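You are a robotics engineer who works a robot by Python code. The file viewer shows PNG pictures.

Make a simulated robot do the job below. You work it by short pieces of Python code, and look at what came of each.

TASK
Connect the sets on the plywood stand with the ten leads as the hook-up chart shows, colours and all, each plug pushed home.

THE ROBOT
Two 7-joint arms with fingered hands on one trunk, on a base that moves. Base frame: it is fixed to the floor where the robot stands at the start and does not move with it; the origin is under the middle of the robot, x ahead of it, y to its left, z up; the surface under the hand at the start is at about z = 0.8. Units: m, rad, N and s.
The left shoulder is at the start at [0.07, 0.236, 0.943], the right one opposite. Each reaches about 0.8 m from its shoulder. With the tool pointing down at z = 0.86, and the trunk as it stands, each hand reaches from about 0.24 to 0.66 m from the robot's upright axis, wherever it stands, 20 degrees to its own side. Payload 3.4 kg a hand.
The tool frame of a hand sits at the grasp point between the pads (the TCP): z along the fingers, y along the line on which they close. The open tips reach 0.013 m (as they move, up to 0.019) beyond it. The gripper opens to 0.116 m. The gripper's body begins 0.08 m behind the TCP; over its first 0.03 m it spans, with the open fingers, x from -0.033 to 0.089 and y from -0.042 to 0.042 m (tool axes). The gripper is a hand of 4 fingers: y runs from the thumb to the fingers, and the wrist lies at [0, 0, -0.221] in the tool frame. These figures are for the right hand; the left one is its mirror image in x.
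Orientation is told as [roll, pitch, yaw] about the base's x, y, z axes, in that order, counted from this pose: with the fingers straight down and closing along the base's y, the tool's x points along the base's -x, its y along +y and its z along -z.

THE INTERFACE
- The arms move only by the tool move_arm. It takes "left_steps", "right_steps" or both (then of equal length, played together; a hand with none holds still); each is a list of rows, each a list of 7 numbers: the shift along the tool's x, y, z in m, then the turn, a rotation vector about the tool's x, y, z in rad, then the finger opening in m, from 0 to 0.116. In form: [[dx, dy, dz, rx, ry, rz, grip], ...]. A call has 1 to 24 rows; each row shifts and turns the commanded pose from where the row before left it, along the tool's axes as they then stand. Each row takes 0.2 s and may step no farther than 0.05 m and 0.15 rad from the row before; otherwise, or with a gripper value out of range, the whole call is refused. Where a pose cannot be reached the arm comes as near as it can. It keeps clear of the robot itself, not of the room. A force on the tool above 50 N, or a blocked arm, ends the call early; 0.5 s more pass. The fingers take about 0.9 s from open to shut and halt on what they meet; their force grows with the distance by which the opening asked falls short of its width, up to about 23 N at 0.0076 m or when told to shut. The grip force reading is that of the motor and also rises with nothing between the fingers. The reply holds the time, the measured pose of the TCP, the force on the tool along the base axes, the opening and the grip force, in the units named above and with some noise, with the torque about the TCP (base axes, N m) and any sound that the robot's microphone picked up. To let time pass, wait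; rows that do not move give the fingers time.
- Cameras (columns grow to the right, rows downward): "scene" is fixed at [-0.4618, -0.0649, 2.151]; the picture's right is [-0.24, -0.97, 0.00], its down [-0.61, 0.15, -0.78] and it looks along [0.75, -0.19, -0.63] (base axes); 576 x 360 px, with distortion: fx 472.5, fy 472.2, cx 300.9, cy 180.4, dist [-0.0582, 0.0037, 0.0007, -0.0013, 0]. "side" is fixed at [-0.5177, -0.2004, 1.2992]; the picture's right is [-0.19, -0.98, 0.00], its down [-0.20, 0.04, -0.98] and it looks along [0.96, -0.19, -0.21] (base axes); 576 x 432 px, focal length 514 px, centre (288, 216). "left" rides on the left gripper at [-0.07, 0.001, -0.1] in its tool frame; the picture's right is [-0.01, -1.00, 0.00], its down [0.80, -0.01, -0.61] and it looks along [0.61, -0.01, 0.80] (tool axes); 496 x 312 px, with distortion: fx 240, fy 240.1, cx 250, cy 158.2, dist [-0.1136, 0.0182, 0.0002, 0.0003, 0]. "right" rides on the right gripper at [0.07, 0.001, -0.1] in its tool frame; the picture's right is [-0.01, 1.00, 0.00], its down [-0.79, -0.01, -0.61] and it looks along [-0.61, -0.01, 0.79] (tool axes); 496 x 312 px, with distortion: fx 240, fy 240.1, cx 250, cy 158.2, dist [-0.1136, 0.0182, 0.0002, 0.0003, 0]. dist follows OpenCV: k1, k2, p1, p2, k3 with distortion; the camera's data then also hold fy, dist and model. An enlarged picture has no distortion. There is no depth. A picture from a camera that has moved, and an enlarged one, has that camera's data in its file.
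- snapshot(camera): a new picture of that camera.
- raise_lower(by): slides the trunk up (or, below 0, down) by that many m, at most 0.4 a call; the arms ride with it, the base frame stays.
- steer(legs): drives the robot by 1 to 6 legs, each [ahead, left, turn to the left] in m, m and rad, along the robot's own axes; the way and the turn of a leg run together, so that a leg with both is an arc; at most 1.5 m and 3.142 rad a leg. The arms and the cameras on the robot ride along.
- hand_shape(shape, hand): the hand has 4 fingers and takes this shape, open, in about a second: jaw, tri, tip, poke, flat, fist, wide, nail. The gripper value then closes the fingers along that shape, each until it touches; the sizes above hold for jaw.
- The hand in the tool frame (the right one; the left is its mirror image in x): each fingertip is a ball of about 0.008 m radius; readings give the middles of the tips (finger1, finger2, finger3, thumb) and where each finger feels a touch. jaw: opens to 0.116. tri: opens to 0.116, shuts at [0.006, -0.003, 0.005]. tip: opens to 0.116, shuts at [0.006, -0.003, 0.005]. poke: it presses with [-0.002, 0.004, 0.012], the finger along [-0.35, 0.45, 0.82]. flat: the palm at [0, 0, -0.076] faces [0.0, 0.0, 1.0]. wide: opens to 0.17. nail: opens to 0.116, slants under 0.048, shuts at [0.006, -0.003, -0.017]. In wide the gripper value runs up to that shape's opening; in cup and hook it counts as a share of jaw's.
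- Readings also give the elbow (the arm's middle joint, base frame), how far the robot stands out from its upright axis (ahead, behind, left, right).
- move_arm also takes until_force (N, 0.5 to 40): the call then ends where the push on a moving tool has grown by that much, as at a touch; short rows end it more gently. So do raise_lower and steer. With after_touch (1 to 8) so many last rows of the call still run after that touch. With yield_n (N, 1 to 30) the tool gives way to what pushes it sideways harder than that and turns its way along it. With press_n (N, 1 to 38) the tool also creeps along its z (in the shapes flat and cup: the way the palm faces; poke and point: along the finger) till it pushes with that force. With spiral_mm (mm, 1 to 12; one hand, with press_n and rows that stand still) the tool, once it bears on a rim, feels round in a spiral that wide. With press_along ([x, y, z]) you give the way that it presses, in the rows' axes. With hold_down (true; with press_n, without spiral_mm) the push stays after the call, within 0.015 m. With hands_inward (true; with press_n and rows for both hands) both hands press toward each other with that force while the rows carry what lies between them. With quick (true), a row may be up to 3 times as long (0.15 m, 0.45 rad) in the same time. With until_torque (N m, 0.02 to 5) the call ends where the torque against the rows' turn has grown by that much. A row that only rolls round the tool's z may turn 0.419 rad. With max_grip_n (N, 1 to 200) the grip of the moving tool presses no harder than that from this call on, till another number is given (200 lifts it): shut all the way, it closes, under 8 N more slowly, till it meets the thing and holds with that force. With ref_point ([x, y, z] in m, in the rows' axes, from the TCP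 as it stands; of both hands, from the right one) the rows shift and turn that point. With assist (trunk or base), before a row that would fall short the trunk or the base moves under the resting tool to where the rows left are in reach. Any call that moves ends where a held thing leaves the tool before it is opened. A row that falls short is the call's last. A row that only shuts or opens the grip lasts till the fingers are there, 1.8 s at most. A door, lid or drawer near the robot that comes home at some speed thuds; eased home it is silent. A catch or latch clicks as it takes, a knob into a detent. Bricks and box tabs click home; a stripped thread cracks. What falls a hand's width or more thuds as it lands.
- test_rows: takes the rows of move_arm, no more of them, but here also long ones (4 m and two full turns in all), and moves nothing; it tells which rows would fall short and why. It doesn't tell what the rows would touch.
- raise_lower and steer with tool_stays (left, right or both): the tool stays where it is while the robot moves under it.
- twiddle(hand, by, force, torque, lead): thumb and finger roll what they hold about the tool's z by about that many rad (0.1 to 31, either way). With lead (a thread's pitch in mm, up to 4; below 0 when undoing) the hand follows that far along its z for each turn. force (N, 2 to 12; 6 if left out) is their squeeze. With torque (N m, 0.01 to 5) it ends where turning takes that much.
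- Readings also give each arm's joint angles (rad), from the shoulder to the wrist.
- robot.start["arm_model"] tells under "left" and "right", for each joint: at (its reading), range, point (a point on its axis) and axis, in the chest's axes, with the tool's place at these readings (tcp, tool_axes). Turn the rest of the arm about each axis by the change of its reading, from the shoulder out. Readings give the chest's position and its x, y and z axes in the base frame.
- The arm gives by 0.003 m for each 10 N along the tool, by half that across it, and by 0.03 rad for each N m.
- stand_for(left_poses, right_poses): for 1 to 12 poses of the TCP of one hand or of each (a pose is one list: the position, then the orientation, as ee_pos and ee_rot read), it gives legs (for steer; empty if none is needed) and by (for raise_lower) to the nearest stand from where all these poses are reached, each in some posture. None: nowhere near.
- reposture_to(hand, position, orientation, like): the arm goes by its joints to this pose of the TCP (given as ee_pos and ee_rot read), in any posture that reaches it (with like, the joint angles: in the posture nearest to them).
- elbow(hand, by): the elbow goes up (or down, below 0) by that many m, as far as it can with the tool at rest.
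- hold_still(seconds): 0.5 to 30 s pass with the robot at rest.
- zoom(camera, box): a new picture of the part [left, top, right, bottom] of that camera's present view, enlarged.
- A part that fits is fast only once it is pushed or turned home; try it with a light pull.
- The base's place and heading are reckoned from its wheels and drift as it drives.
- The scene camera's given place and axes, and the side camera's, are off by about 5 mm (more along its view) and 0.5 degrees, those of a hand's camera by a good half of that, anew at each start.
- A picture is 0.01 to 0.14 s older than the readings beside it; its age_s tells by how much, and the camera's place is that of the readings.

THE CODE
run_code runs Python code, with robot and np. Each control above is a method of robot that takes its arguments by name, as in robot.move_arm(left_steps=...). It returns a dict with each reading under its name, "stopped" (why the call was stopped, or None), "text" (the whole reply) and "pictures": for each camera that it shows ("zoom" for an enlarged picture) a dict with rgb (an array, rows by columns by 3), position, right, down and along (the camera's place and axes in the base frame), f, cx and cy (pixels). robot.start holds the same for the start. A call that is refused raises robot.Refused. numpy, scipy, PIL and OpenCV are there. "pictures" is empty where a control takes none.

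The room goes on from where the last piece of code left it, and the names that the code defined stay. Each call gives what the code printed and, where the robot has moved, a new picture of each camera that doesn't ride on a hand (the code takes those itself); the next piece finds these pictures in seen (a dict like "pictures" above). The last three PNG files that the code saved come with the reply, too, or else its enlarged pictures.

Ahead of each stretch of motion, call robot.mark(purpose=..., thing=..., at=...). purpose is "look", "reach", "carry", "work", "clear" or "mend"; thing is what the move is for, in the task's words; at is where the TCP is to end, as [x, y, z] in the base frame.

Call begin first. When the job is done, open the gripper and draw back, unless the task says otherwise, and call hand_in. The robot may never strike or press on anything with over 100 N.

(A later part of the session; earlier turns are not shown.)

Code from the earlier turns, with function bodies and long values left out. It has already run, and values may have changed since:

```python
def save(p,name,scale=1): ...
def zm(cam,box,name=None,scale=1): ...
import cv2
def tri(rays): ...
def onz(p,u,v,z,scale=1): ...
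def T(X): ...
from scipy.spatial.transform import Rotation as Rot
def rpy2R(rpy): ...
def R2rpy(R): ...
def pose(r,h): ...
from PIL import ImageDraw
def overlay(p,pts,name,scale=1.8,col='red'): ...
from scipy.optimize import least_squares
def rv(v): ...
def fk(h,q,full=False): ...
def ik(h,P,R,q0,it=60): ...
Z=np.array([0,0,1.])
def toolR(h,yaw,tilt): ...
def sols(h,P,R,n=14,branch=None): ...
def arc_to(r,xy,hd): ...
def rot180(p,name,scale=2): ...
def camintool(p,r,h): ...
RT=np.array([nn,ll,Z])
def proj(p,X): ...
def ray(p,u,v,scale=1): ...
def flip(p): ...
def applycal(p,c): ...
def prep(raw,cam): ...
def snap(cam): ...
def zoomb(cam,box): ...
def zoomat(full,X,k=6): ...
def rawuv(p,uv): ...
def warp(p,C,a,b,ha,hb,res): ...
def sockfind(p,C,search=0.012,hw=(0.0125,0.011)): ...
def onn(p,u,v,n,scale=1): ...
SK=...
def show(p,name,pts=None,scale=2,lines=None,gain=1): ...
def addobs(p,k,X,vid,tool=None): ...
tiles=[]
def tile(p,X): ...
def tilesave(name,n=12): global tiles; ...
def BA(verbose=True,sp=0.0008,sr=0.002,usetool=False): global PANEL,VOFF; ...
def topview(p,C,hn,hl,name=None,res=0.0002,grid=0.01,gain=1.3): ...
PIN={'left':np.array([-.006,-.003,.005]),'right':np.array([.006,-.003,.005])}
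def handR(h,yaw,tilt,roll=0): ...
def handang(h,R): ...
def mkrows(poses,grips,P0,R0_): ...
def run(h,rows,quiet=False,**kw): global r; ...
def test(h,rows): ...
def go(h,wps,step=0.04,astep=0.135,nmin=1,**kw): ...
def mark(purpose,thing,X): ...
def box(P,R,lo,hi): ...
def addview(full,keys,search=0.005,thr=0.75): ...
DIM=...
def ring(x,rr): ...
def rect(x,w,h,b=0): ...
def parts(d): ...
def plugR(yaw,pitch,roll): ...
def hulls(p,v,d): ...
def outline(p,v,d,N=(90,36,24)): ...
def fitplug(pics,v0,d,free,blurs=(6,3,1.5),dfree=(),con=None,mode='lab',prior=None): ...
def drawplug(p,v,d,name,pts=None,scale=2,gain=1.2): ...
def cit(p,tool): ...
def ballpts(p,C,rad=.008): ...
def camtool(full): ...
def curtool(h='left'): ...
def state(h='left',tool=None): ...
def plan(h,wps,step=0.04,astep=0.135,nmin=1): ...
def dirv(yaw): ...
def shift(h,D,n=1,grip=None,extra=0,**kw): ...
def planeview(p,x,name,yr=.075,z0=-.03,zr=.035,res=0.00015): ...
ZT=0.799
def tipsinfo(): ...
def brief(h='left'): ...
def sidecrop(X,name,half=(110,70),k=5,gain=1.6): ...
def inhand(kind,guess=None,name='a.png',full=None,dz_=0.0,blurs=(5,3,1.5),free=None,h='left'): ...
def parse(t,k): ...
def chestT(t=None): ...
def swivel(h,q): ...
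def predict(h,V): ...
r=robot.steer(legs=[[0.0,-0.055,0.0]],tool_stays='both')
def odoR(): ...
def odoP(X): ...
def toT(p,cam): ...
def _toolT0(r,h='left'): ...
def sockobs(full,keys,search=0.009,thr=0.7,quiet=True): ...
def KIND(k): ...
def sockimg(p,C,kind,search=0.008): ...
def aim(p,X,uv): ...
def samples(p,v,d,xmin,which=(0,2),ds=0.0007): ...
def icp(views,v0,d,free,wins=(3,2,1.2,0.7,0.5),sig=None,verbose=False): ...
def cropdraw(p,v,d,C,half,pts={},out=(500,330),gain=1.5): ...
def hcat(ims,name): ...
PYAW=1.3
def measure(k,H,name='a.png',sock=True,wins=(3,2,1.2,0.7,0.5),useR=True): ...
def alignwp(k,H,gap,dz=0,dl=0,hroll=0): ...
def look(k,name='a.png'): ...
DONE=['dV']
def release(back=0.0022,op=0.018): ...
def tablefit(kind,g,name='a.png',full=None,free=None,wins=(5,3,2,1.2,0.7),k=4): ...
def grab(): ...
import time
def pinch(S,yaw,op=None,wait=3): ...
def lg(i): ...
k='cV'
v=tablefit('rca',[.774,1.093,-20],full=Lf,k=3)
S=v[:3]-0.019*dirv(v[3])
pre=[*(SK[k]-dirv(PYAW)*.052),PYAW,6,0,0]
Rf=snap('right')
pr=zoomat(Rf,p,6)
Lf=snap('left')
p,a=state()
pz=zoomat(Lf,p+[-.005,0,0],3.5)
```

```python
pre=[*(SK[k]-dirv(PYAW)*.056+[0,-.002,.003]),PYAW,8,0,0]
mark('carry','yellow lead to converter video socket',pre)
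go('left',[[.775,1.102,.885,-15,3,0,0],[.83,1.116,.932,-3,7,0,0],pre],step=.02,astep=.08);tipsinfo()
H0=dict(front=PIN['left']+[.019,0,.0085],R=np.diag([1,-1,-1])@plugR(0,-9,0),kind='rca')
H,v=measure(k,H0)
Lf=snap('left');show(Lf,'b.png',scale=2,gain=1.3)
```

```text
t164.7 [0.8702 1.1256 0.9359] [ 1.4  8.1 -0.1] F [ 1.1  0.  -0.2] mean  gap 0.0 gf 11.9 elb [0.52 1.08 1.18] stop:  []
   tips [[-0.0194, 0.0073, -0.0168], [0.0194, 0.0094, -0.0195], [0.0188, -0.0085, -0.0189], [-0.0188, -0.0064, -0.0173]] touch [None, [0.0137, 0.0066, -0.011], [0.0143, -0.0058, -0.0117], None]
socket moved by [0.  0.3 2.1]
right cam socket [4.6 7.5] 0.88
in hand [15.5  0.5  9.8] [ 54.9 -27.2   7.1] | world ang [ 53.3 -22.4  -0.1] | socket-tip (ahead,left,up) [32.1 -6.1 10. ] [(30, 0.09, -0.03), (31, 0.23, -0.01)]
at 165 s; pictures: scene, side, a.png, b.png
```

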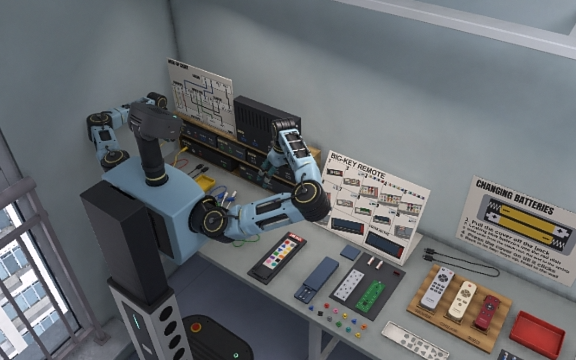

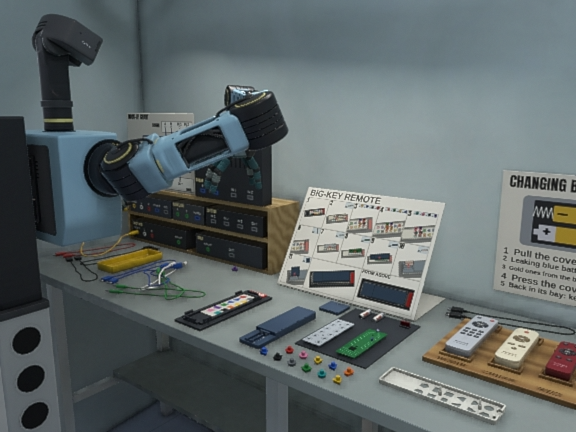

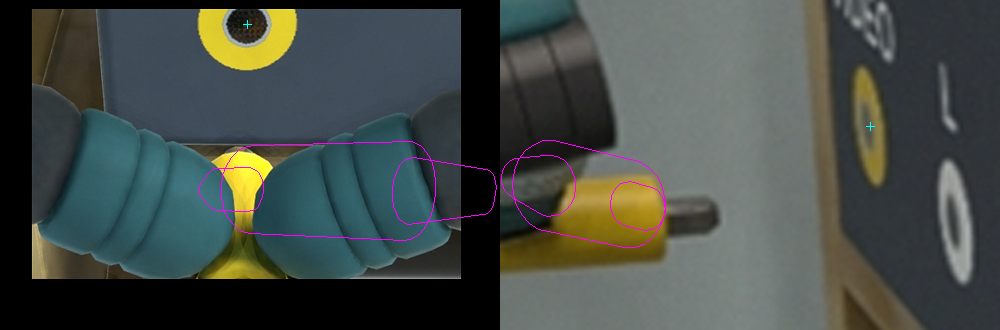

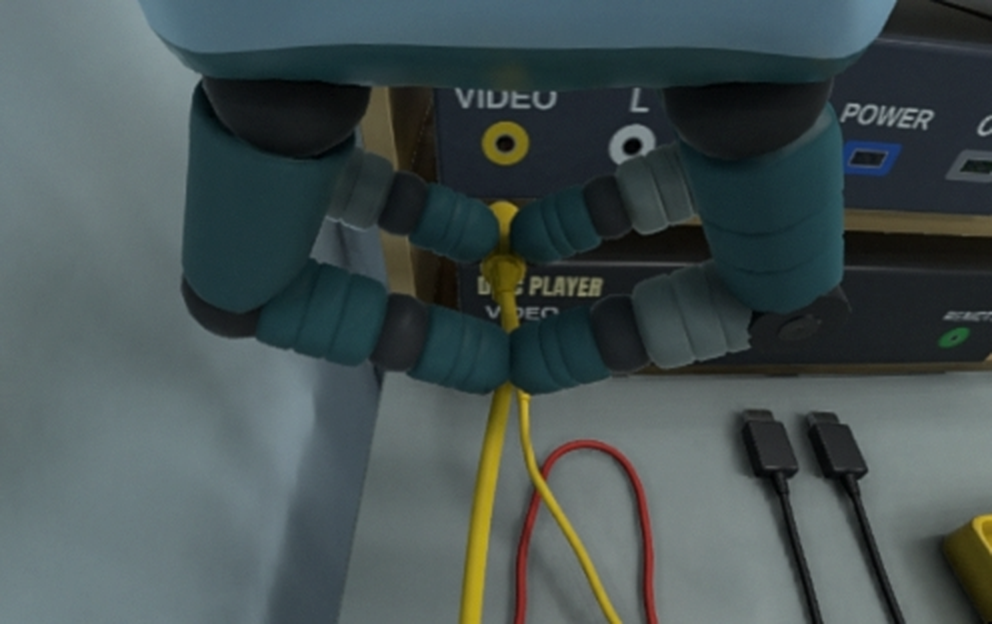

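```python
OCC=[]
def setocc(P,R,h='left'):
    OCC.clear()
    for t in r[h+'_fingertips']:
        t=np.array(t);s=np.sign(t[1])
        for f_,rad in [(0,.0083),(.15,.0086),(.3,.009),(.45,.0092),(.6,.0098),(.8,.0105),(1,.0115)]:
            OCC.append((P+R@(t+f_*np.array([0,s*.046,-.016])),rad))
def occluded(cam,X):
    if not OCC: return np.zeros(len(X),bool)
    C=np.array([o[0] for o in OCC]);rad=np.array([o[1] for o in OCC])+.0006
    D=X-cam;L=np.linalg.norm(D,axis=1);D/=L[:,None];W=C-cam
    t=np.clip(D@W.T,0,(L+.004)[:,None]);dist=np.linalg.norm(W[None]-t[...,None]*D[:,None],axis=2)
    return (dist<rad).any(1)
_samples0=samples if '_samples0' not in globals() else _samples0
def samples(p,v,d,xmin,which=(0,2),ds=0.0005):
    S,pm=_samples0(p,v,d,xmin,which,ds);X=v[:3]+S[:,:3]@plugR(*v[3:6]).T
    return S[~occluded(p['position'],X)],pm
def drawsamp(im,p,v,d,C,half,xmin,out=(500,330)):
    pm=p['f']/np.linalg.norm(C-p['position']);k_=out[0]/(2*half*pm);c=proj(p,C);dr=ImageDraw.Draw(im)
    S,_=samples(p,v,d,xmin)
    for q in (proj(p,v[:3]+S[:,:3]@plugR(*v[3:6]).T)-c)*k_+np.array(out)/2: dr.ellipse([q[0]-1,q[1]-1,q[0]+1,q[1]+1],fill='lime')
    return im
def cropdraw2(p,v,d,C,half,pts={},xmin=-.05,out=(560,420),gain=1.5):
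    return drawsamp(cropdraw(p,None,None,C,half,pts,out,gain),p,v,d,C,half,xmin,out)
def measure(k,H,name='a.png',sock=True,wins=(2,1.2,0.7,0.5),useR=True,sig=(.002,.0015,.002,2,3,3),half=.026):
    global MV
    kind=KIND(k);d=DIM[kind];Lf=snap('left');P,R=camtool(Lf);setocc(P,R)
    if sock:
        o=sockobs(Lf,[k],search=0.006,thr=0.6);tiles.clear()
        if k in o: print('socket moved by',np.round((o[k][0]-SK[k])*1000,1));SK[k]=o[k][0]
        else: print('socket not found')
    e=Rot.from_matrix(R@H['R']).as_euler('ZYX',degrees=True);v0=np.r_[P+R@H['front'],e[0],-e[1],e[2]]
    Cl=v0[:3]-.008*dirv(v0[3]);pl=zoomat(Lf,Cl,4);views=[(pl,-0.03,0.15)];pr=None
    if useR:
        Rf=snap('right');pr=zoomat(Rf,(SK[k]+v0[:3])/2-[.005,0,0],6)
        uv,s_=sockimg(pr,SK[k],kind);print('right cam socket',np.round(uv-proj(pr,SK[k]),1),round(s_,2));pr=aim(pr,SK[k],uv);views.append((pr,-0.03,0.25))
    v,rms=icp(views,v0,d,[0,1,2,3,4] if 'r' in d else [0,1,2,3,4,5],wins=wins,sig=sig);MV=views
    H2=dict(front=R.T@(v[:3]-P),R=R.T@plugR(*v[3:6]),kind=kind);e=Rot.from_matrix(np.diag([1,-1,-1])@H2['R']).as_euler('ZYX',degrees=True)
    tip=v[:3]+plugR(*v[3:6])[:,0]*d['Lt'];dv=dirv(PYAW);D=SK[k]-tip
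    print('in hand',np.round((H2['front']-PIN['left'])*1000,1),np.round(e*[1,-1,1],1),'| world ang',np.round(v[3:],1),'| socket-tip (ahead,left,up)',np.round(np.array([D@dv,D@np.cross(Z,dv),D[2]])*1000,1),rms)
    ims=[cropdraw2(pl,v,d,Cl,half,{k:SK[k]},-.03)]
    if pr is not None: ims.append(cropdraw2(pr,v,d,(SK[k]+v[:3])/2-[.008,0,0],.04,{k:SK[k]},-.03))
    hcat(ims,name);return H2,v
H0=dict(front=PIN['left']+[.018,0,.0095],R=np.diag([1,-1,-1])@plugR(0,-9,0),kind='rca')
H,v=measure(k,H0)
```

```text
socket moved by [ 0. -0. -0.]
right cam socket [4.4 7.3] 0.87
in hand [18.  -2.3 10.6] [ 4.1 -5.7  0.6] | world ang [ 5.6  2.3 -0.1] | socket-tip (ahead,left,up) [25.9 -3.3  6.9] [(58, 0.16, 0.1), (80, 0.25, 0.1)]
at 165 s; pictures: a.png
```

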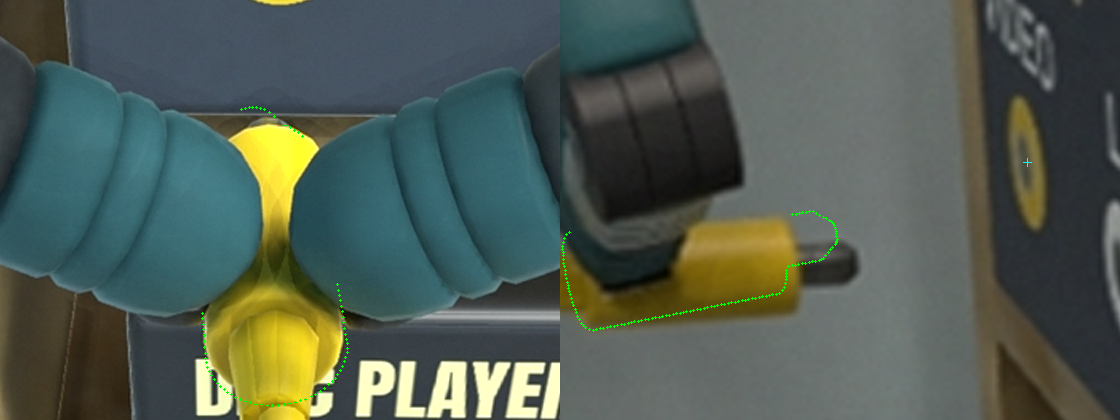

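```python
import itertools
def occluded(cam,X):
    if not OCC: return np.zeros(len(X),bool)
    C=np.array([o[0] for o in OCC]);rad=np.array([o[1] for o in OCC])
    D=X-cam;L=np.linalg.norm(D,axis=1);D/=L[:,None];W=C-cam
    t=np.clip(D@W.T,0,(L+.002)[:,None]);dist=np.linalg.norm(W[None]-t[...,None]*D[:,None],axis=2)
    return (dist<rad).any(1)
def labim(p,s=0.8):
    im=cv2.GaussianBlur(cv2.cvtColor(np.asarray(p['rgb']).astype(np.uint8),cv2.COLOR_RGB2LAB).astype(np.float32),(0,0),s);im[...,1:]*=2;return im
def edgescore(views,ims,v,d):
    tot=0
    for (p,xmin,nz),im in zip(views,ims):
        S,pm=samples(p,v,d,xmin)
        if len(S)==0: continue
        uv=proj(p,v[:3]+S[:,:3]@plugR(*v[3:6]).T);w=max(.0004*pm,1.0)
        Q=uv[:,None]+S[:,None,3:5]*np.array([-w,w])[None,:,None]-.5
        pr=cv2.remap(im,Q[...,0].astype(np.float32),Q[...,1].astype(np.float32),cv2.INTER_LINEAR,borderMode=cv2.BORDER_REPLICATE)
        g=np.linalg.norm(pr[:,1]-pr[:,0],axis=1);tot+=(np.tanh(g/25)*S[:,5]).sum()/(S[:,5].sum()+10)
    return tot
def coarse(views,v0,d,free,sig,n=500,top=4,seed=0):
    rs=np.random.RandomState(seed);ims=[labim(p,max(.8,.0004*p['f']/np.linalg.norm(v0[:3]-p['position']))) for p,_,_ in views];sig=np.array(sig);m=np.zeros(6);m[free]=1
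    sc=lambda v:edgescore(views,ims,v,d)-.01*(((v-v0)/sig)**2).sum()
    C=[v0]+[v0+rs.randn(6)*sig*m for _ in range(n)];s=np.array([sc(c) for c in C])
    for it in range(3):
        best=[C[i] for i in np.argsort(-s)[:8]];N=[best[i%8]+rs.randn(6)*sig*m*.4/(it+1) for i in range(n//4)];C=best+N;s=np.array([sc(c) for c in C])
    out=[]
    for i in np.argsort(-s)[:top]:
        v,rms=icp(views,C[i],d,free,wins=(1.0,0.7,0.5),sig=sig*1.5);out.append((sc(v),v,rms))
    out.sort(key=lambda x:-x[0]);return out[0][1],out[0][2],round(out[0][0],2)
def measure(k,H,name='a.png',sock=True,useR=True,sig=(.002,.001,.002,3,4,3),half=.026,n=300):
    global MV
    kind=KIND(k);d=DIM[kind];Lf=snap('left');P,R=camtool(Lf);setocc(P,R)
    e=Rot.from_matrix(R@H['R']).as_euler('ZYX',degrees=True);v0=np.r_[P+R@H['front'],e[0],-e[1],e[2]]
    pr=None
    if useR:
        Rf=snap('right');pr=zoomat(Rf,(SK[k]+v0[:3])/2-[.005,0,0],6);uv,s_=sockimg(pr,SK[k],kind)
    if sock:
        o=sockobs(Lf,[k],search=0.006,thr=0.6);tiles.clear()
        if k in o:
            Y,ps=o[k];dr=Y-ps['position'];dr/=np.linalg.norm(dr);X0=SK0[k]
            def f(t):
                X=Y+dr*t[0]*.001;res=[(X[0]-X0[0])/.002,(X[2]-X0[2])/.001]
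                if useR and s_>.6: res+=list((proj(pr,X)-uv)/pr['f']*np.linalg.norm(X-pr['position'])/.002)
                return res
            Y=Y+dr*least_squares(f,[0.]).x[0]*.001;print('socket off prior by',np.round((Y-X0)*1000,1));SK[k]=Y
        else: print('socket not found')
    Cl=v0[:3]-.008*dirv(v0[3]);pl=zoomat(Lf,Cl,4);views=[(pl,-0.03,0.15)]
    if useR:
        print('right cam socket',np.round(uv-proj(pr,SK[k]),1),round(s_,2));pr=aim(pr,SK[k],uv);views.append((pr,-0.03,0.25))
    v,rms,sc=coarse(views,v0,d,[0,1,2,3,4] if 'r' in d else [0,1,2,3,4,5],sig,n=n);MV=views
    H2=dict(front=R.T@(v[:3]-P),R=R.T@plugR(*v[3:6]),kind=kind);e=Rot.from_matrix(np.diag([1,-1,-1])@H2['R']).as_euler('ZYX',degrees=True)
    tip=v[:3]+plugR(*v[3:6])[:,0]*d['Lt'];dv=dirv(PYAW);D=SK[k]-tip
    print('in hand',np.round((H2['front']-PIN['left'])*1000,1),np.round(e*[1,-1,1],1),'| world ang',np.round(v[3:],1),'| socket-tip (ahead,left,up)',np.round(np.array([D@dv,D@np.cross(Z,dv),D[2]])*1000,1),rms,sc)
    ims=[cropdraw2(pl,v,d,Cl,half,{k:SK[k]},-.03)]
    if pr is not None: ims.append(cropdraw2(pr,v,d,(SK[k]+v[:3])/2-[.008,0,0],.04,{k:SK[k]},-.03))
    hcat(ims,name);return H2,v
SK0={a:b.copy() for a,b in SK.items()};SK0['cV']=np.array([.9239,1.1263,.9331])
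t0=time.time();H0=dict(front=PIN['left']+[.018,0,.011],R=np.diag([1,-1,-1])@plugR(0,-12,0),kind='rca')
H,v=measure(k,H0);print(time.time()-t0)
```

```text
socket off prior by [2.8 0.3 0.8]
right cam socket [-0.3  5.5] 0.88
in hand [20.9 -0.2 14.6] [ -1.2 -10.5  -0.2] | world ang [ 0.3 -2.4 -0.1] | socket-tip (ahead,left,up) [25.2 -0.4  9.8] [(55, 0.1, -0.06), (125, 0.19, 0.07)] 1.24
12.319941282272339
at 165 s; pictures: a.png
```

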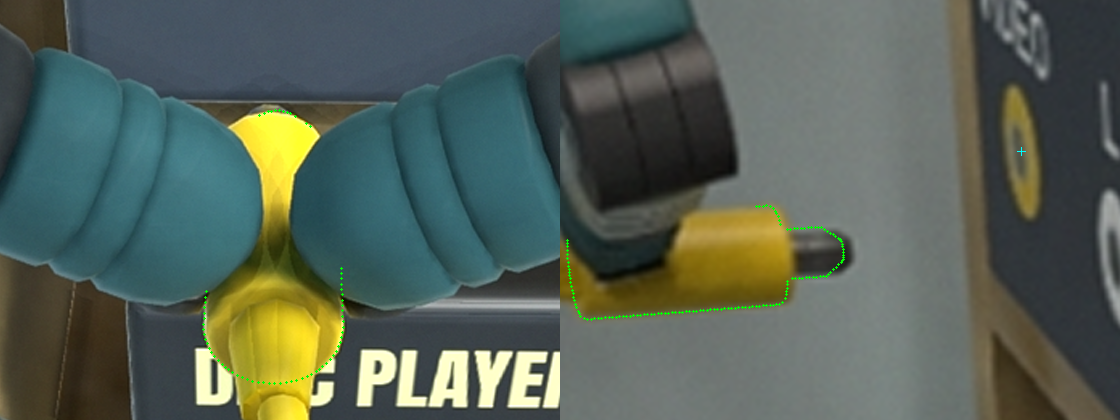

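```python
DIM['rca']['Lt']=.0095
w=alignwp(k,H,0.004);print(np.round(w,4))
mark('carry','yellow lead to converter video socket',w)
go('left',[w],step=.008,astep=.05);tipsinfo()
H,v=measure(k,H,sock=False,sig=(.001,.0007,.001,2,2,2),n=120)
```

```text
[ 0.89    1.1251  0.9444  2.4425 10.4834  0.      0.    ]
t165.9 [0.8909 1.1245 0.9444] [ 2.2 10.1  0.3] F [0.1 0.2 0.2] mean  gap 0.0 gf 11.9 elb [0.53 1.08 1.18] stop:  []
   tips [[-0.0194, 0.0073, -0.0168], [0.0194, 0.0094, -0.0195], [0.0188, -0.0085, -0.0189], [-0.0188, -0.0064, -0.0173]] touch [None, [0.0137, 0.0065, -0.0107], [0.0138, -0.0062, -0.01], None]
right cam socket [-0.2  6.2] 0.79
in hand [19.5 -0.7 13.2] [  0.1 -10.6   0.1] | world ang [ 2.3 -0.5  0.3] | socket-tip (ahead,left,up) [ 4.7 -0.  -0.9] [(56, 0.1, -0.0), (129, 0.18, 0.03)] 1.17
at 166 s; pictures: scene, side, a.png
```

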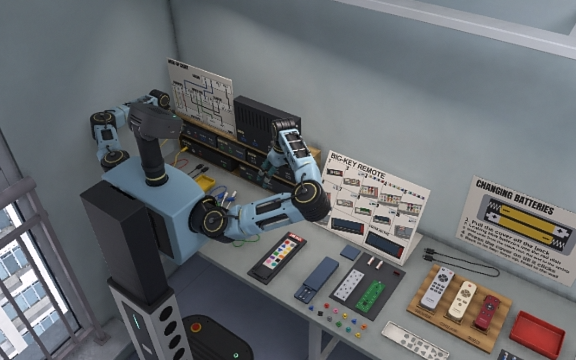

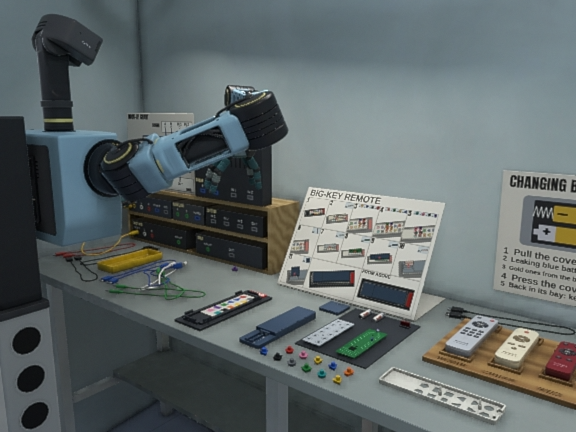

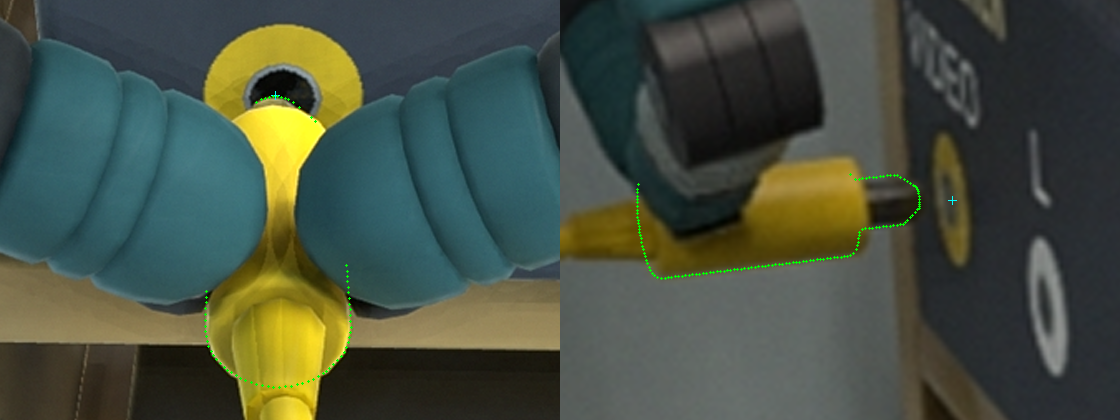

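```python
dv=dirv(PYAW)
mark('work','yellow plug into converter video socket',state()[0]+dv*.014)
R=curtool()[1]
rows=[[*map(float,R.T@(dv*.002+[0,-.0006,-.0007])),0,0,0,0]]+[[*map(float,R.T@(dv*.003)),0,0,0,0]]*3
p0=state()[0];run('left',rows,until_force=8);tipsinfo();print((state()[0]-p0)@dv)
look(k)
```

```text
t167.4 [0.8989 1.1245 0.9452] [ 2.3 10.2  0.4] F [-5.3  0.4  0.2] mean  gap 0.0 gf 6.8 elb [0.55 1.07 1.18] stop:  []
   tips [[-0.0194, 0.0073, -0.0168], [0.0187, 0.0073, -0.0187], [0.019, -0.0062, -0.0193], [-0.0189, -0.0056, -0.0159]] touch None
0.007916711911233647
at 167 s; pictures: scene, side, a.png
```

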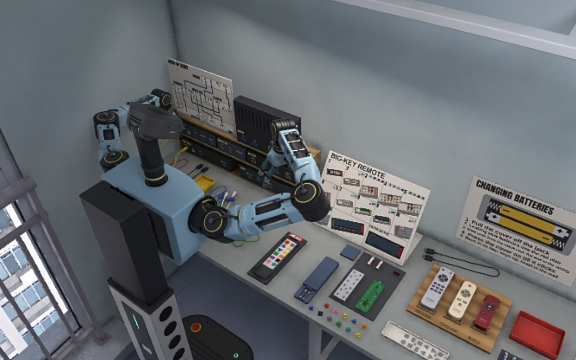

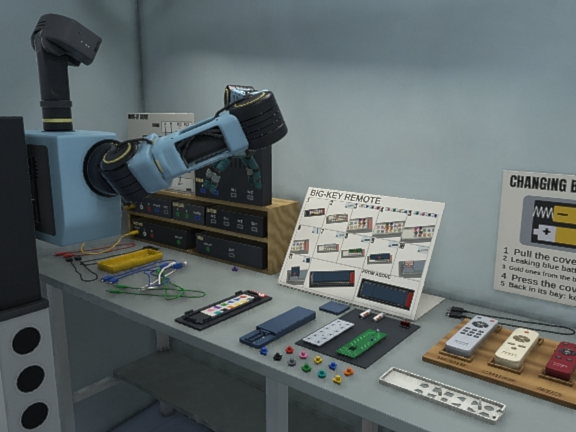

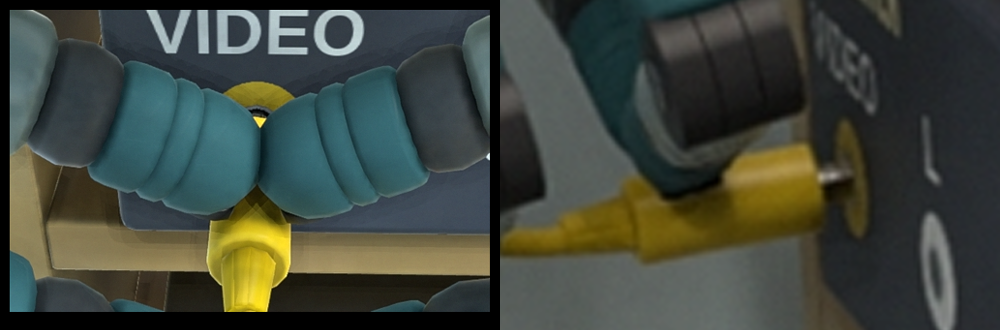

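```python
p,a=state()
tgt=SK[k]-dv*(.0045+.0335)+[0,0,-.003]
print(p,tgt)
mark('mend','yellow plug in converter video socket',tgt)
shift('left',[0,0,0],n=1,grip=.017)
go('left',[[*tgt,a[0],6,0,.017]],step=.007,astep=.05)
look(k)
```

```text
[0.8989 1.1245 0.9452] [0.8887 1.1257 0.9309]
t168.8 [0.8995 1.1245 0.9454] [ 2.3 10.2  0.4] F [0.6 0.5 0.5] mean [-2.1 -0.   0.1] gap 0.0168 gf 0.1 elb [0.54 1.07 1.18] stop:  []
t170.2 [0.891  1.1246 0.9295] [ 2.2  6.2 -0.3] F [ 0.1 -0.3  0.2] mean  gap 0.0167 gf 0.1 elb [0.55 1.07 1.17] stop:  []
at 170 s; pictures: scene, side, a.png
```

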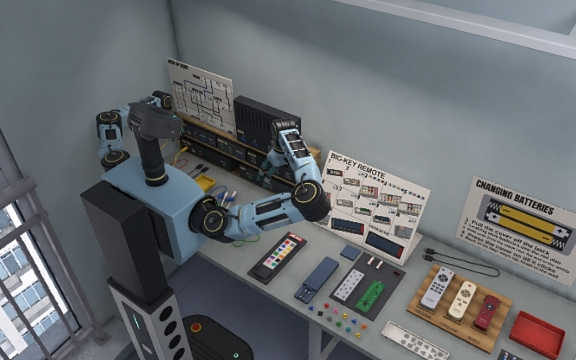

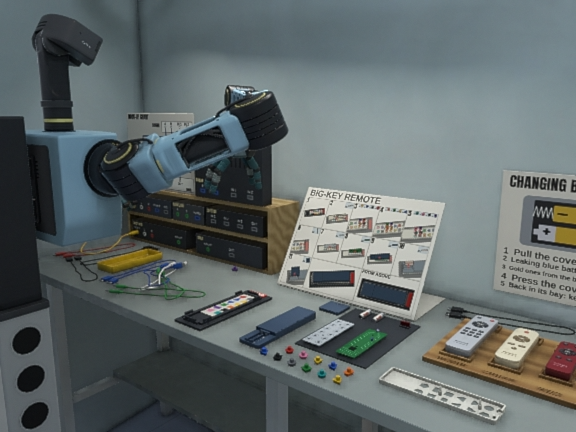

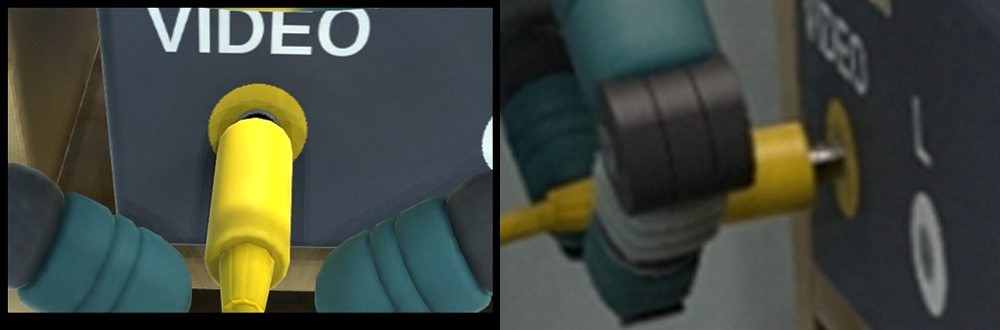

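```python
def Hfrom(v,kind):
    P,R=curtool();return dict(front=R.T@(v[:3]-P),R=R.T@plugR(*v[3:6]),kind=kind)
H,v=measure(k,Hfrom(np.r_[SK[k]-dv*.005,PYAW+1,3,0],'rca'),sock=False,sig=(.0015,.001,.001,3,4,2),n=150)
S=v[:3]-plugR(*v[3:6])[:,0]*.0325;print(S,state())
```

```text
right cam socket [-6.6  0.1] 0.64
in hand [30.6 -0.1  0.1] [-3.   1.2  0. ] | world ang [-0.7  7.4  0. ] | socket-tip (ahead,left,up) [-4.1  0.8 -0.1] [(138, 0.07, -0.06), (76, 0.31, -0.06)] 1.16
[0.8892 1.1264 0.9286] (array([0.891 , 1.1246, 0.9295]), array([ 2.249 ,  6.1581, -0.3449]))
at 170 s; pictures: a.png
```

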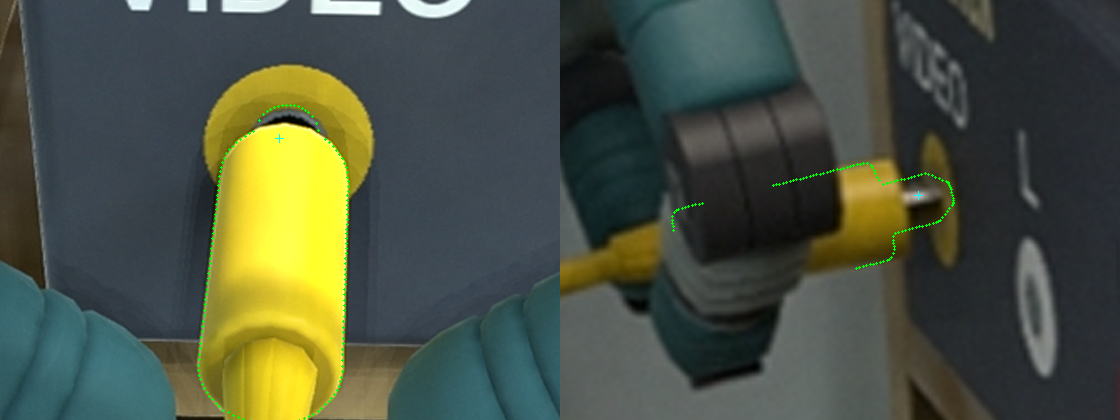

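```python
Rf=snap('right');P,R=curtool();pr=zoomat(Rf,state()[0],6)
pts={}
for i,t in enumerate(r['left_fingertips']):
    t=np.array(t);pts['b%d'%i]=P+R@t
    for sx in(-.005,.005): pts['n%d%+d'%(i,sx*1000)]=P+R@(t+[sx,-np.sign(t[1])*.003,.009])
pts['sock']=SK[k];pts['front']=v[:3];pts['rear']=v[:3]-plugR(*v[3:6])[:,0]*.0265;pts['end']=v[:3]-plugR(*v[3:6])[:,0]*.0365
cropdraw(pr,None,None,state()[0]+[-.005,0,0],.06,pts,out=(1200,700),gain=1.8).save('a.png')
print(pr['position'],r['left_fingertips'])
```

```text
[0.7429 0.3454 1.1833] [[-0.0189, 0.0172, -0.0175], [0.0186, 0.017, -0.0171], [0.0195, -0.0176, -0.0172], [-0.0191, -0.0164, -0.0173]]
at 170 s; pictures: a.png
```

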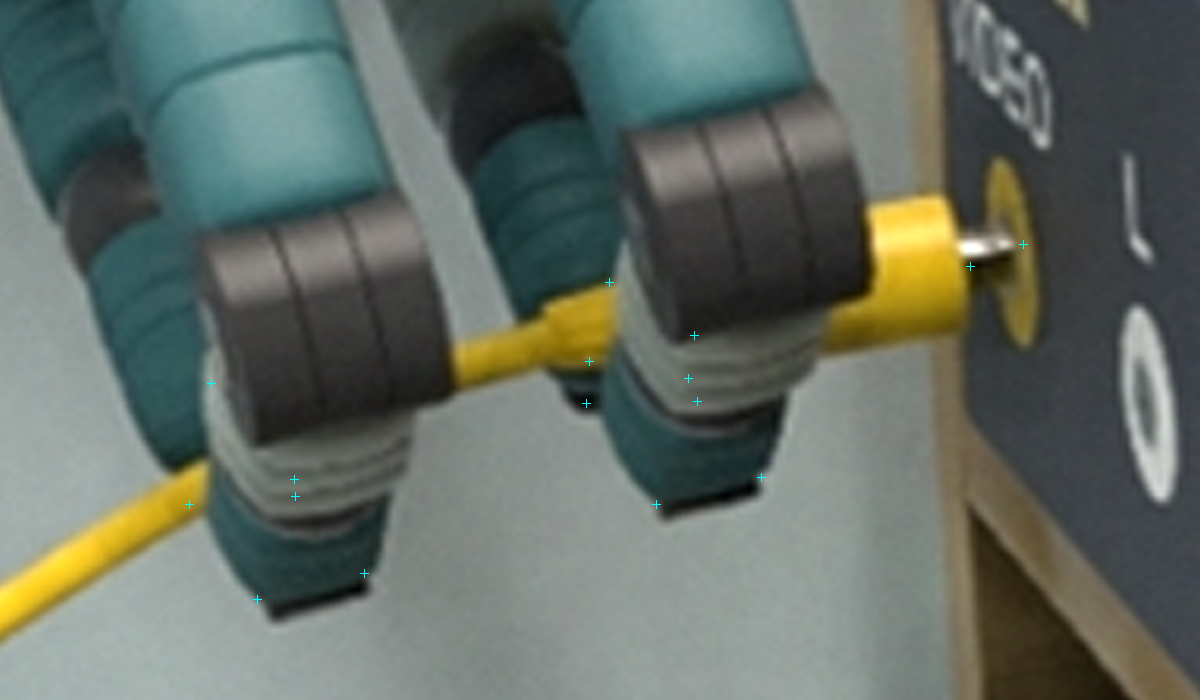

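```python
SK[k]=np.array([.9259,1.1260,.9331])
shift('left',[-.0035,.0012,.003],n=1,grip=.012)
shift('left',[0,0,0],n=1,grip=0,max_grip_n=12);tipsinfo()
look(k)
```

```text
t170.9 [0.8875 1.1252 0.9331] [ 2.3  6.1 -0.3] F [ 0.2 -0.3 -0.2] mean  gap 0.0138 gf 0.0 elb [0.55 1.07 1.18] stop:  []
t172.2 [0.8873 1.1249 0.9331] [ 2.2  6.1 -0.3] F [-0.3 -0.  -0.6] mean [-0.2 -0.  -0.2] gap 0.0 gf 5.5 elb [0.55 1.07 1.18] stop:  []
   tips [[-0.0188, 0.0071, -0.0151], [0.0188, 0.011, -0.0168], [0.0192, -0.0105, -0.0164], [-0.0185, -0.005, -0.0157]] touch [None, [0.0224, 0.0054, -0.0168], [0.0214, -0.0043, -0.0155], None]
at 172 s; pictures: scene, side, a.png
```

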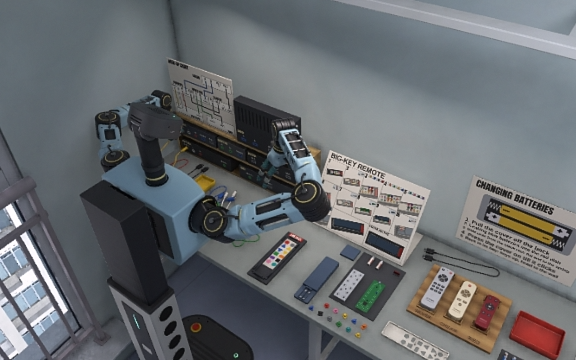

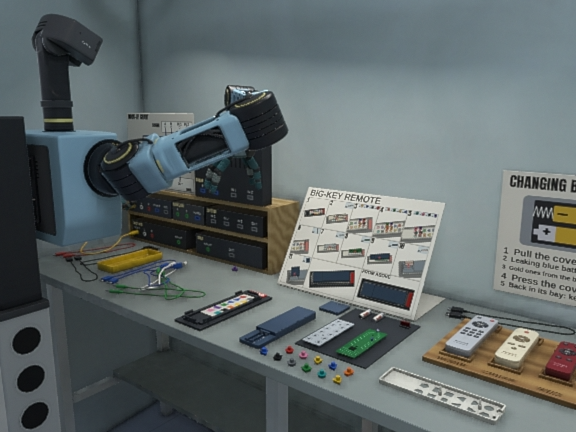

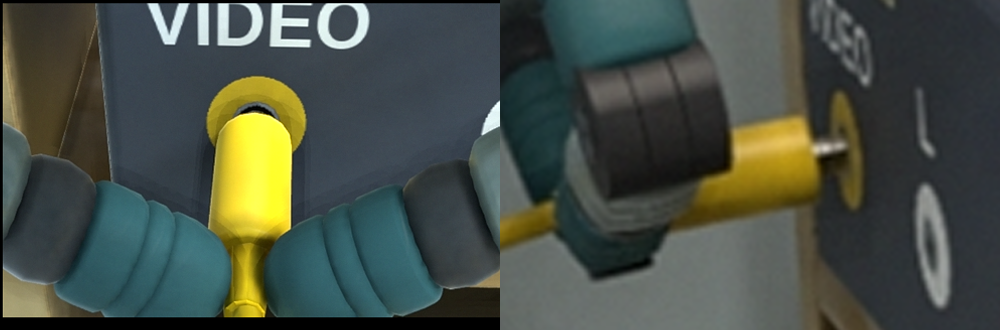

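```python
mark('work','yellow plug into converter video socket',state()[0]+dv*.007)
p0=state()[0]
shift('left',dv*.021+[0,0,.0005],n=7,until_force=19,max_grip_n=22);tipsinfo();print((state()[0]-p0)@dv)
look(k)
```

```text
t174.2 [0.8943 1.1252 0.9348] [ 2.1  6.6 -0.3] F [-12.3  -2.9   2.9] mean  gap 0.0 gf 21.8 elb [0.56 1.07 1.17] stop: stopped in row 7 (left hand): the force on the tool changed by as much as was asked; the c ['heard: snap']
   tips [[-0.0192, 0.0059, -0.0159], [0.0197, 0.0089, -0.0192], [0.0194, -0.0076, -0.0187], [-0.0187, -0.0049, -0.0164]] touch [None, [0.0191, 0.004, -0.017], [0.019, -0.003, -0.0182], None]
0.006948761559806841
at 174 s; pictures: scene, side, a.png
```

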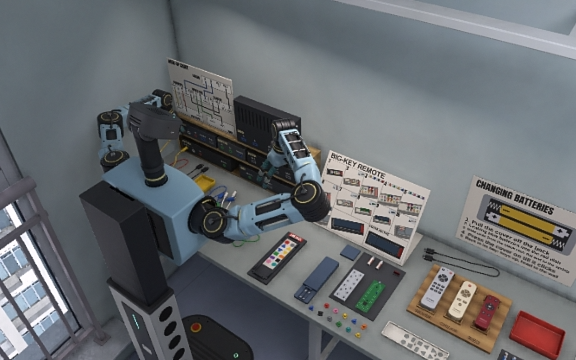

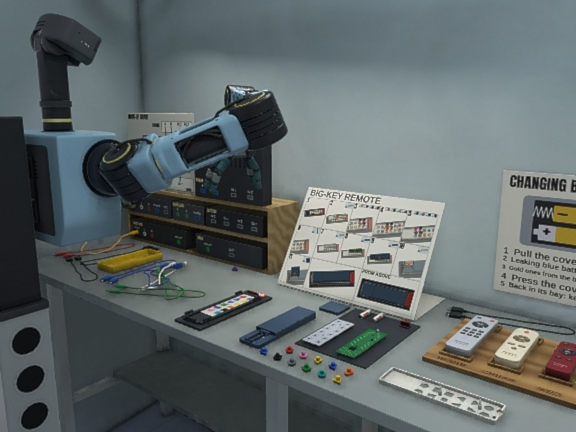

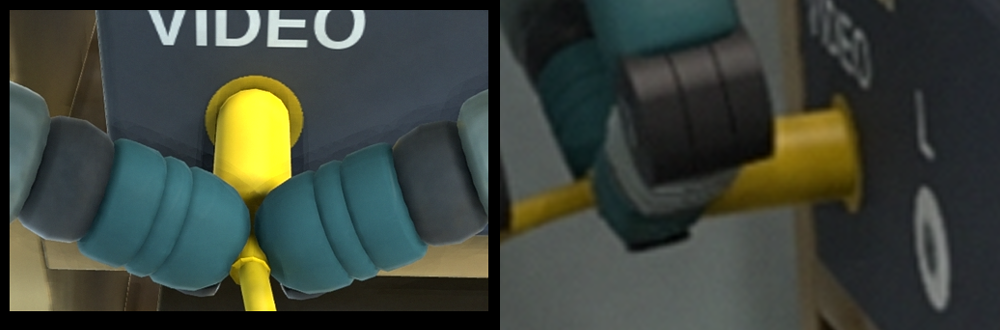

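```python
def pullcheck():
    F=-(RT@np.array(r['left_wrist_force']))@dv
    p0=state()[0];shift('left',-dv*(F+3)/1750,n=2,extra=2,max_grip_n=12)
    return (RT@np.array(r['left_mean force']))@dv,(state()[0]-p0)@dv
print(pullcheck())
mark('clear','yellow lead',state()[0]+[-.03,0,.04])
release(back=.0015,op=.02);brief();DONE.append(k)
look(k)
Rf=snap('right');show(Rf,'b.png',scale=2,gain=1.3)
```

```text
t175.3 [0.8911 1.1244 0.9335] [ 2.2  6.2 -0.3] F [ 8.2 -0.4  1.5] mean [ 6.  -0.1  1.9] gap 0.0 gf 12.2 elb [0.55 1.07 1.17] stop:  []
(np.float64(5.962361613360886), np.float64(-0.003204851305551671))
t176.5 [0.8884 1.1243 0.9326] [ 2.2  6.2 -0.3] F [-0.1  0.2 -0.7] mean  gap 0.0202 gf 0.0 elb [0.55 1.07 1.18] stop:  []
at 177 s; pictures: scene, side, a.png, b.png
```

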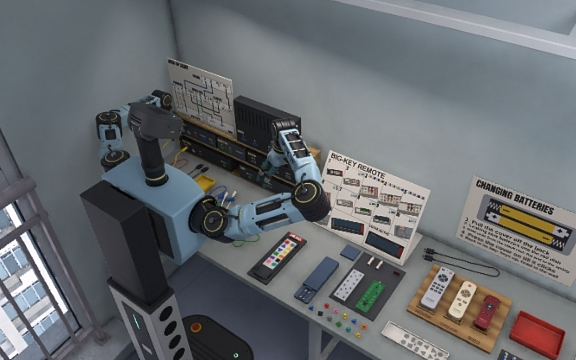

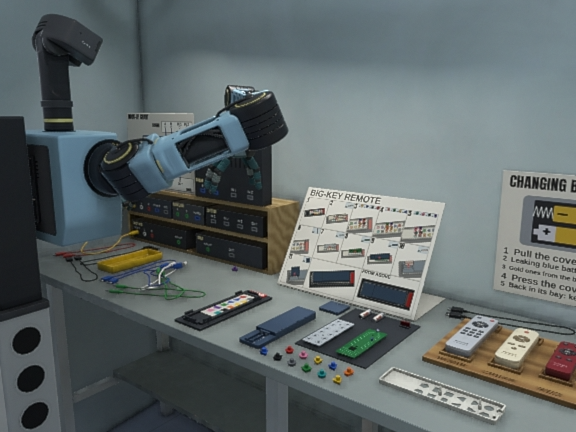

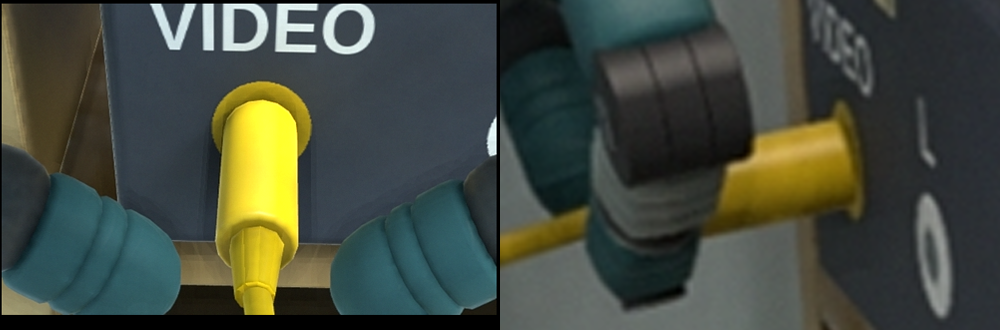

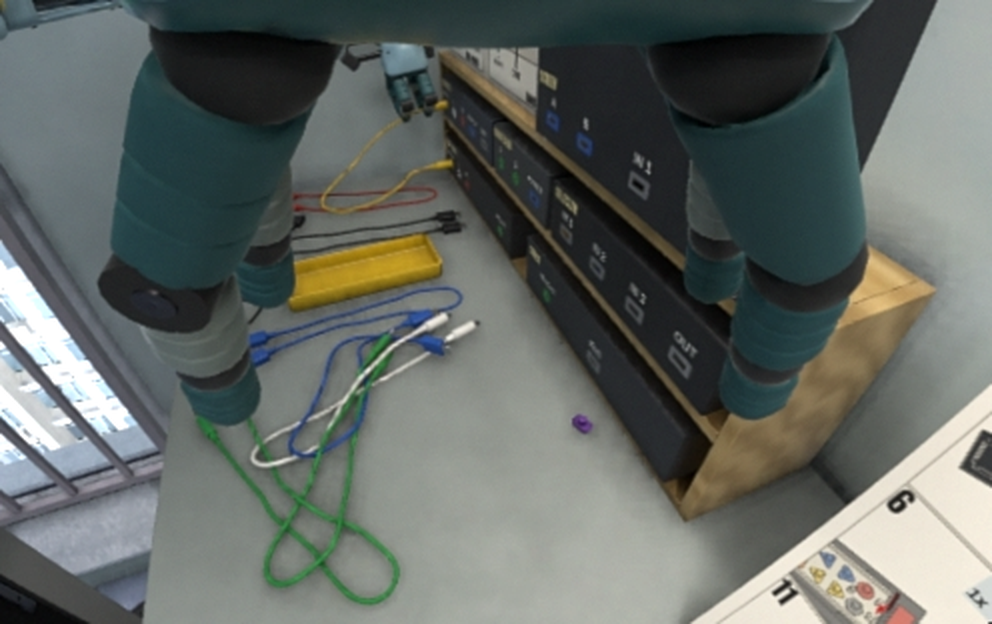

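```python
wps=[[.872,1.122,.968,3,4,0,.02],[.78,1.085,.975,70,0,0,.02],[.685,1.09,.93,145,0,0,.02],[.665,1.10,.875,163,0,0,.02]]
rows,V=plan('left',wps,step=.03)
print(len(rows));Pq=predict('left',V);print(np.round(Pq[::2],2));print(test('left',rows))
```

```text
24
[[ 0.55  1.07  1.18  0.    1.64  1.14 -1.77  1.1   1.66 -1.37 -1.6 ]
 [ 0.52  1.09  1.18  0.    1.73  1.25 -1.77  1.3   1.62 -1.49 -1.37]
 [ 0.5   1.09  1.18  0.    1.75  1.31 -1.77  1.43  1.61 -1.53 -1.04]
 [ 0.49  1.1   1.18  0.    1.76  1.36 -1.77  1.52  1.6  -1.55 -0.73]
 [ 0.48  1.1   1.18  0.    1.76  1.39 -1.77  1.6   1.6  -1.56 -0.43]
 [ 0.47  1.1   1.18  0.    1.77  1.44 -1.77  1.66  1.6  -1.57 -0.15]
 [ 0.46  1.1   1.18  0.    1.77  1.49 -1.77  1.73  1.59 -1.57  0.13]
 [ 0.44  1.11  1.17  0.    1.77  1.54 -1.77  1.79  1.57 -1.57  0.39]
 [ 0.43  1.11  1.17  0.    1.76  1.6  -1.78  1.84  1.56 -1.55  0.65]
 [ 0.41  1.11  1.17  0.    1.74  1.65 -1.8   1.88  1.54 -1.52  0.9 ]
 [ 0.4   1.11  1.16  0.    1.72  1.7  -1.82  1.91  1.52 -1.48  1.14]
 [ 0.39  1.11  1.16  0.    1.67  1.73 -1.9   1.89  1.48 -1.35  1.36]]
every row is in reach
left fingertips at the last pose, as now bent (base frame): [[1.304, 0.186, 0.876], [1.29, 0.221, 0.876], [1.256, 0.207, 0.877], [1.271, 0.172, 0.877]]
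at 177 s; pictures: scene, side
```

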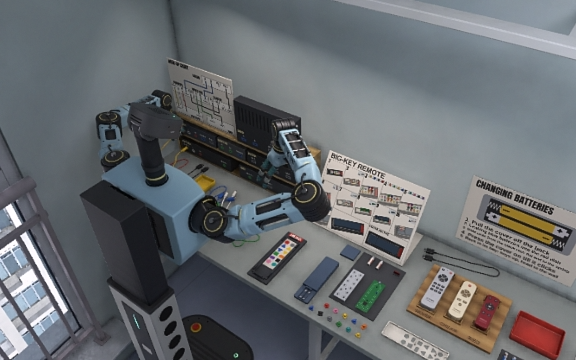

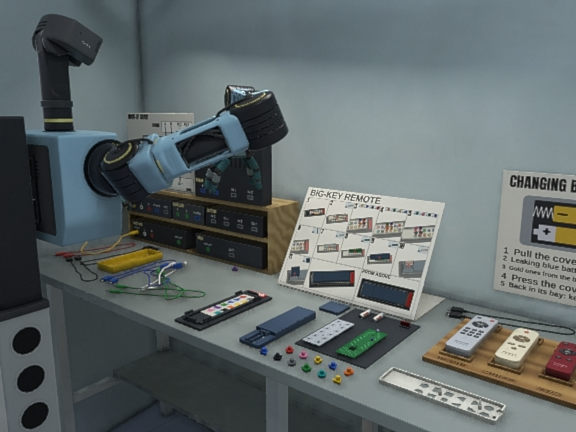

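```python
mark('reach','red lead, first plug',[.665,1.11,.81])
go('left',wps,step=.03)
Lf=snap('left');show(Lf,'a.png',scale=2,gain=1.3)
topview(Lf,[.67,1.08,ZT+.004],.11,.11,'b.png',res=.0003)
```

```text
t181.9 [0.6647 1.1066 0.8748] [163.1   0.1  -0.1] F [-0.2  0.3  0.7] mean  gap 0.0199 gf 0.0 elb [0.39 1.11 1.16] stop:  []
at 182 s; pictures: scene, side, a.png, b.png
```

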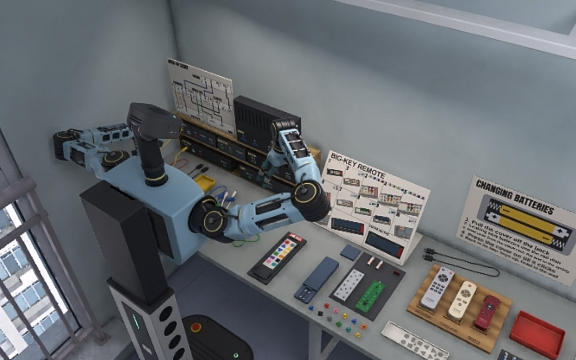

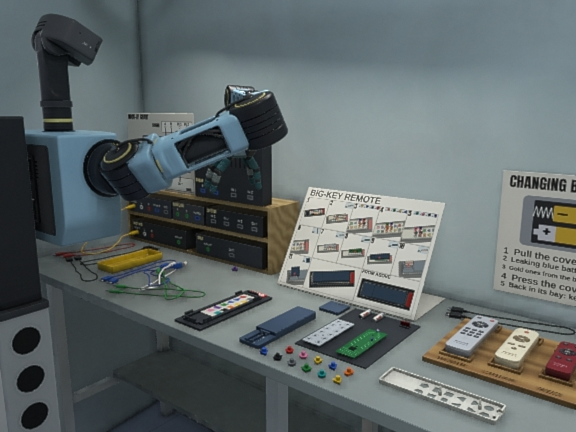

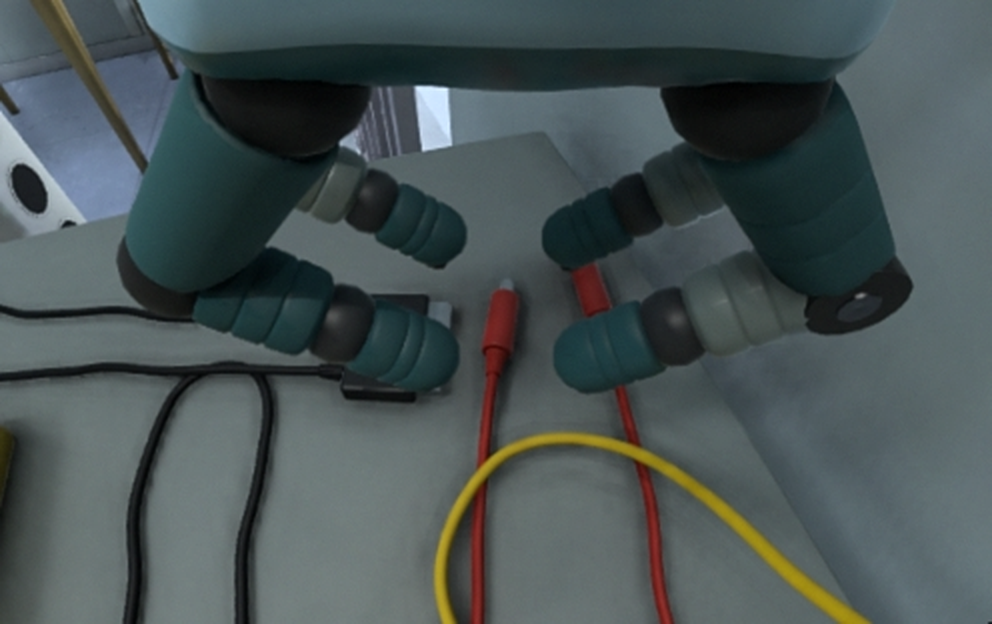

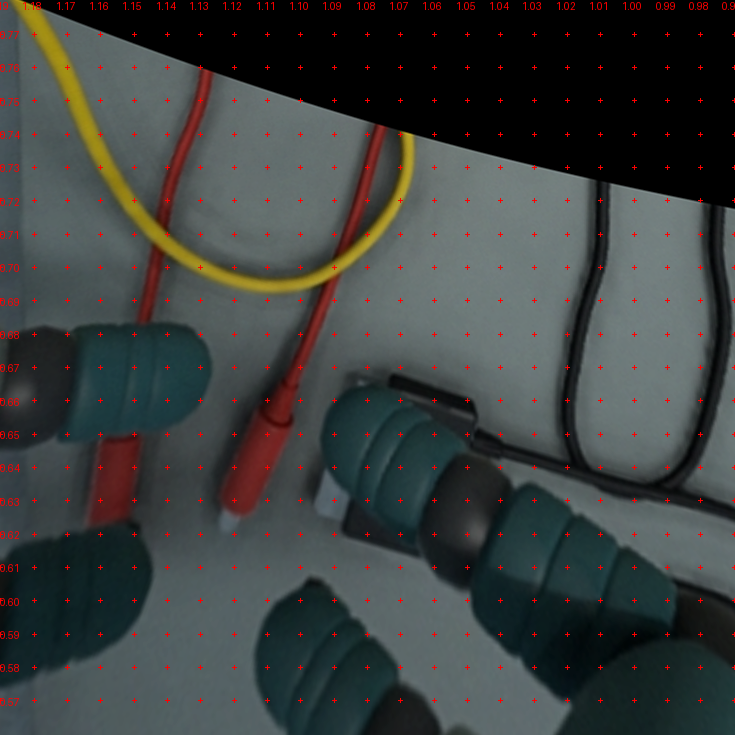

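```python
P,R=camtool(Lf);setocc(P,R)
def tablefit(kind,g,name='a.png',full=None,free=None,k=4,sig=(.004,.004,.001,6,3,3),n=300,half=.035):
    full=full or snap('left');d=DIM[kind];g=np.array(g,float);setocc(*curtool())
    if len(g)==3: g=np.array([g[0],g[1],ZT+d.get('r',d.get('h')),g[2],0,0])
    C=g[:3]-0.013*dirv(g[3]);pz=zoomat(full,C,k)
    v,rms,sc=coarse([(pz,-0.05,0.2)],g,d,free or [0,1,3],sig,n=n);print('on table',np.round(v,4),rms,sc)
    im=cropdraw2(pz,v,d,v[:3]-0.013*dirv(v[3]),half,out=(640,520))
    if name: im.save(name)
    return v
v=tablefit('rca',[.630,1.118,157],full=Lf)
Df=snap('side');sidecrop(np.array([.67,1.09,.81]),'b.png',half=(130,70),k=4)
```

```text
on table [  0.6325   1.1182   0.805  155.611    0.       0.    ] [(149, 0.08, 0.03)] 0.68
at 182 s; pictures: a.png, b.png
```

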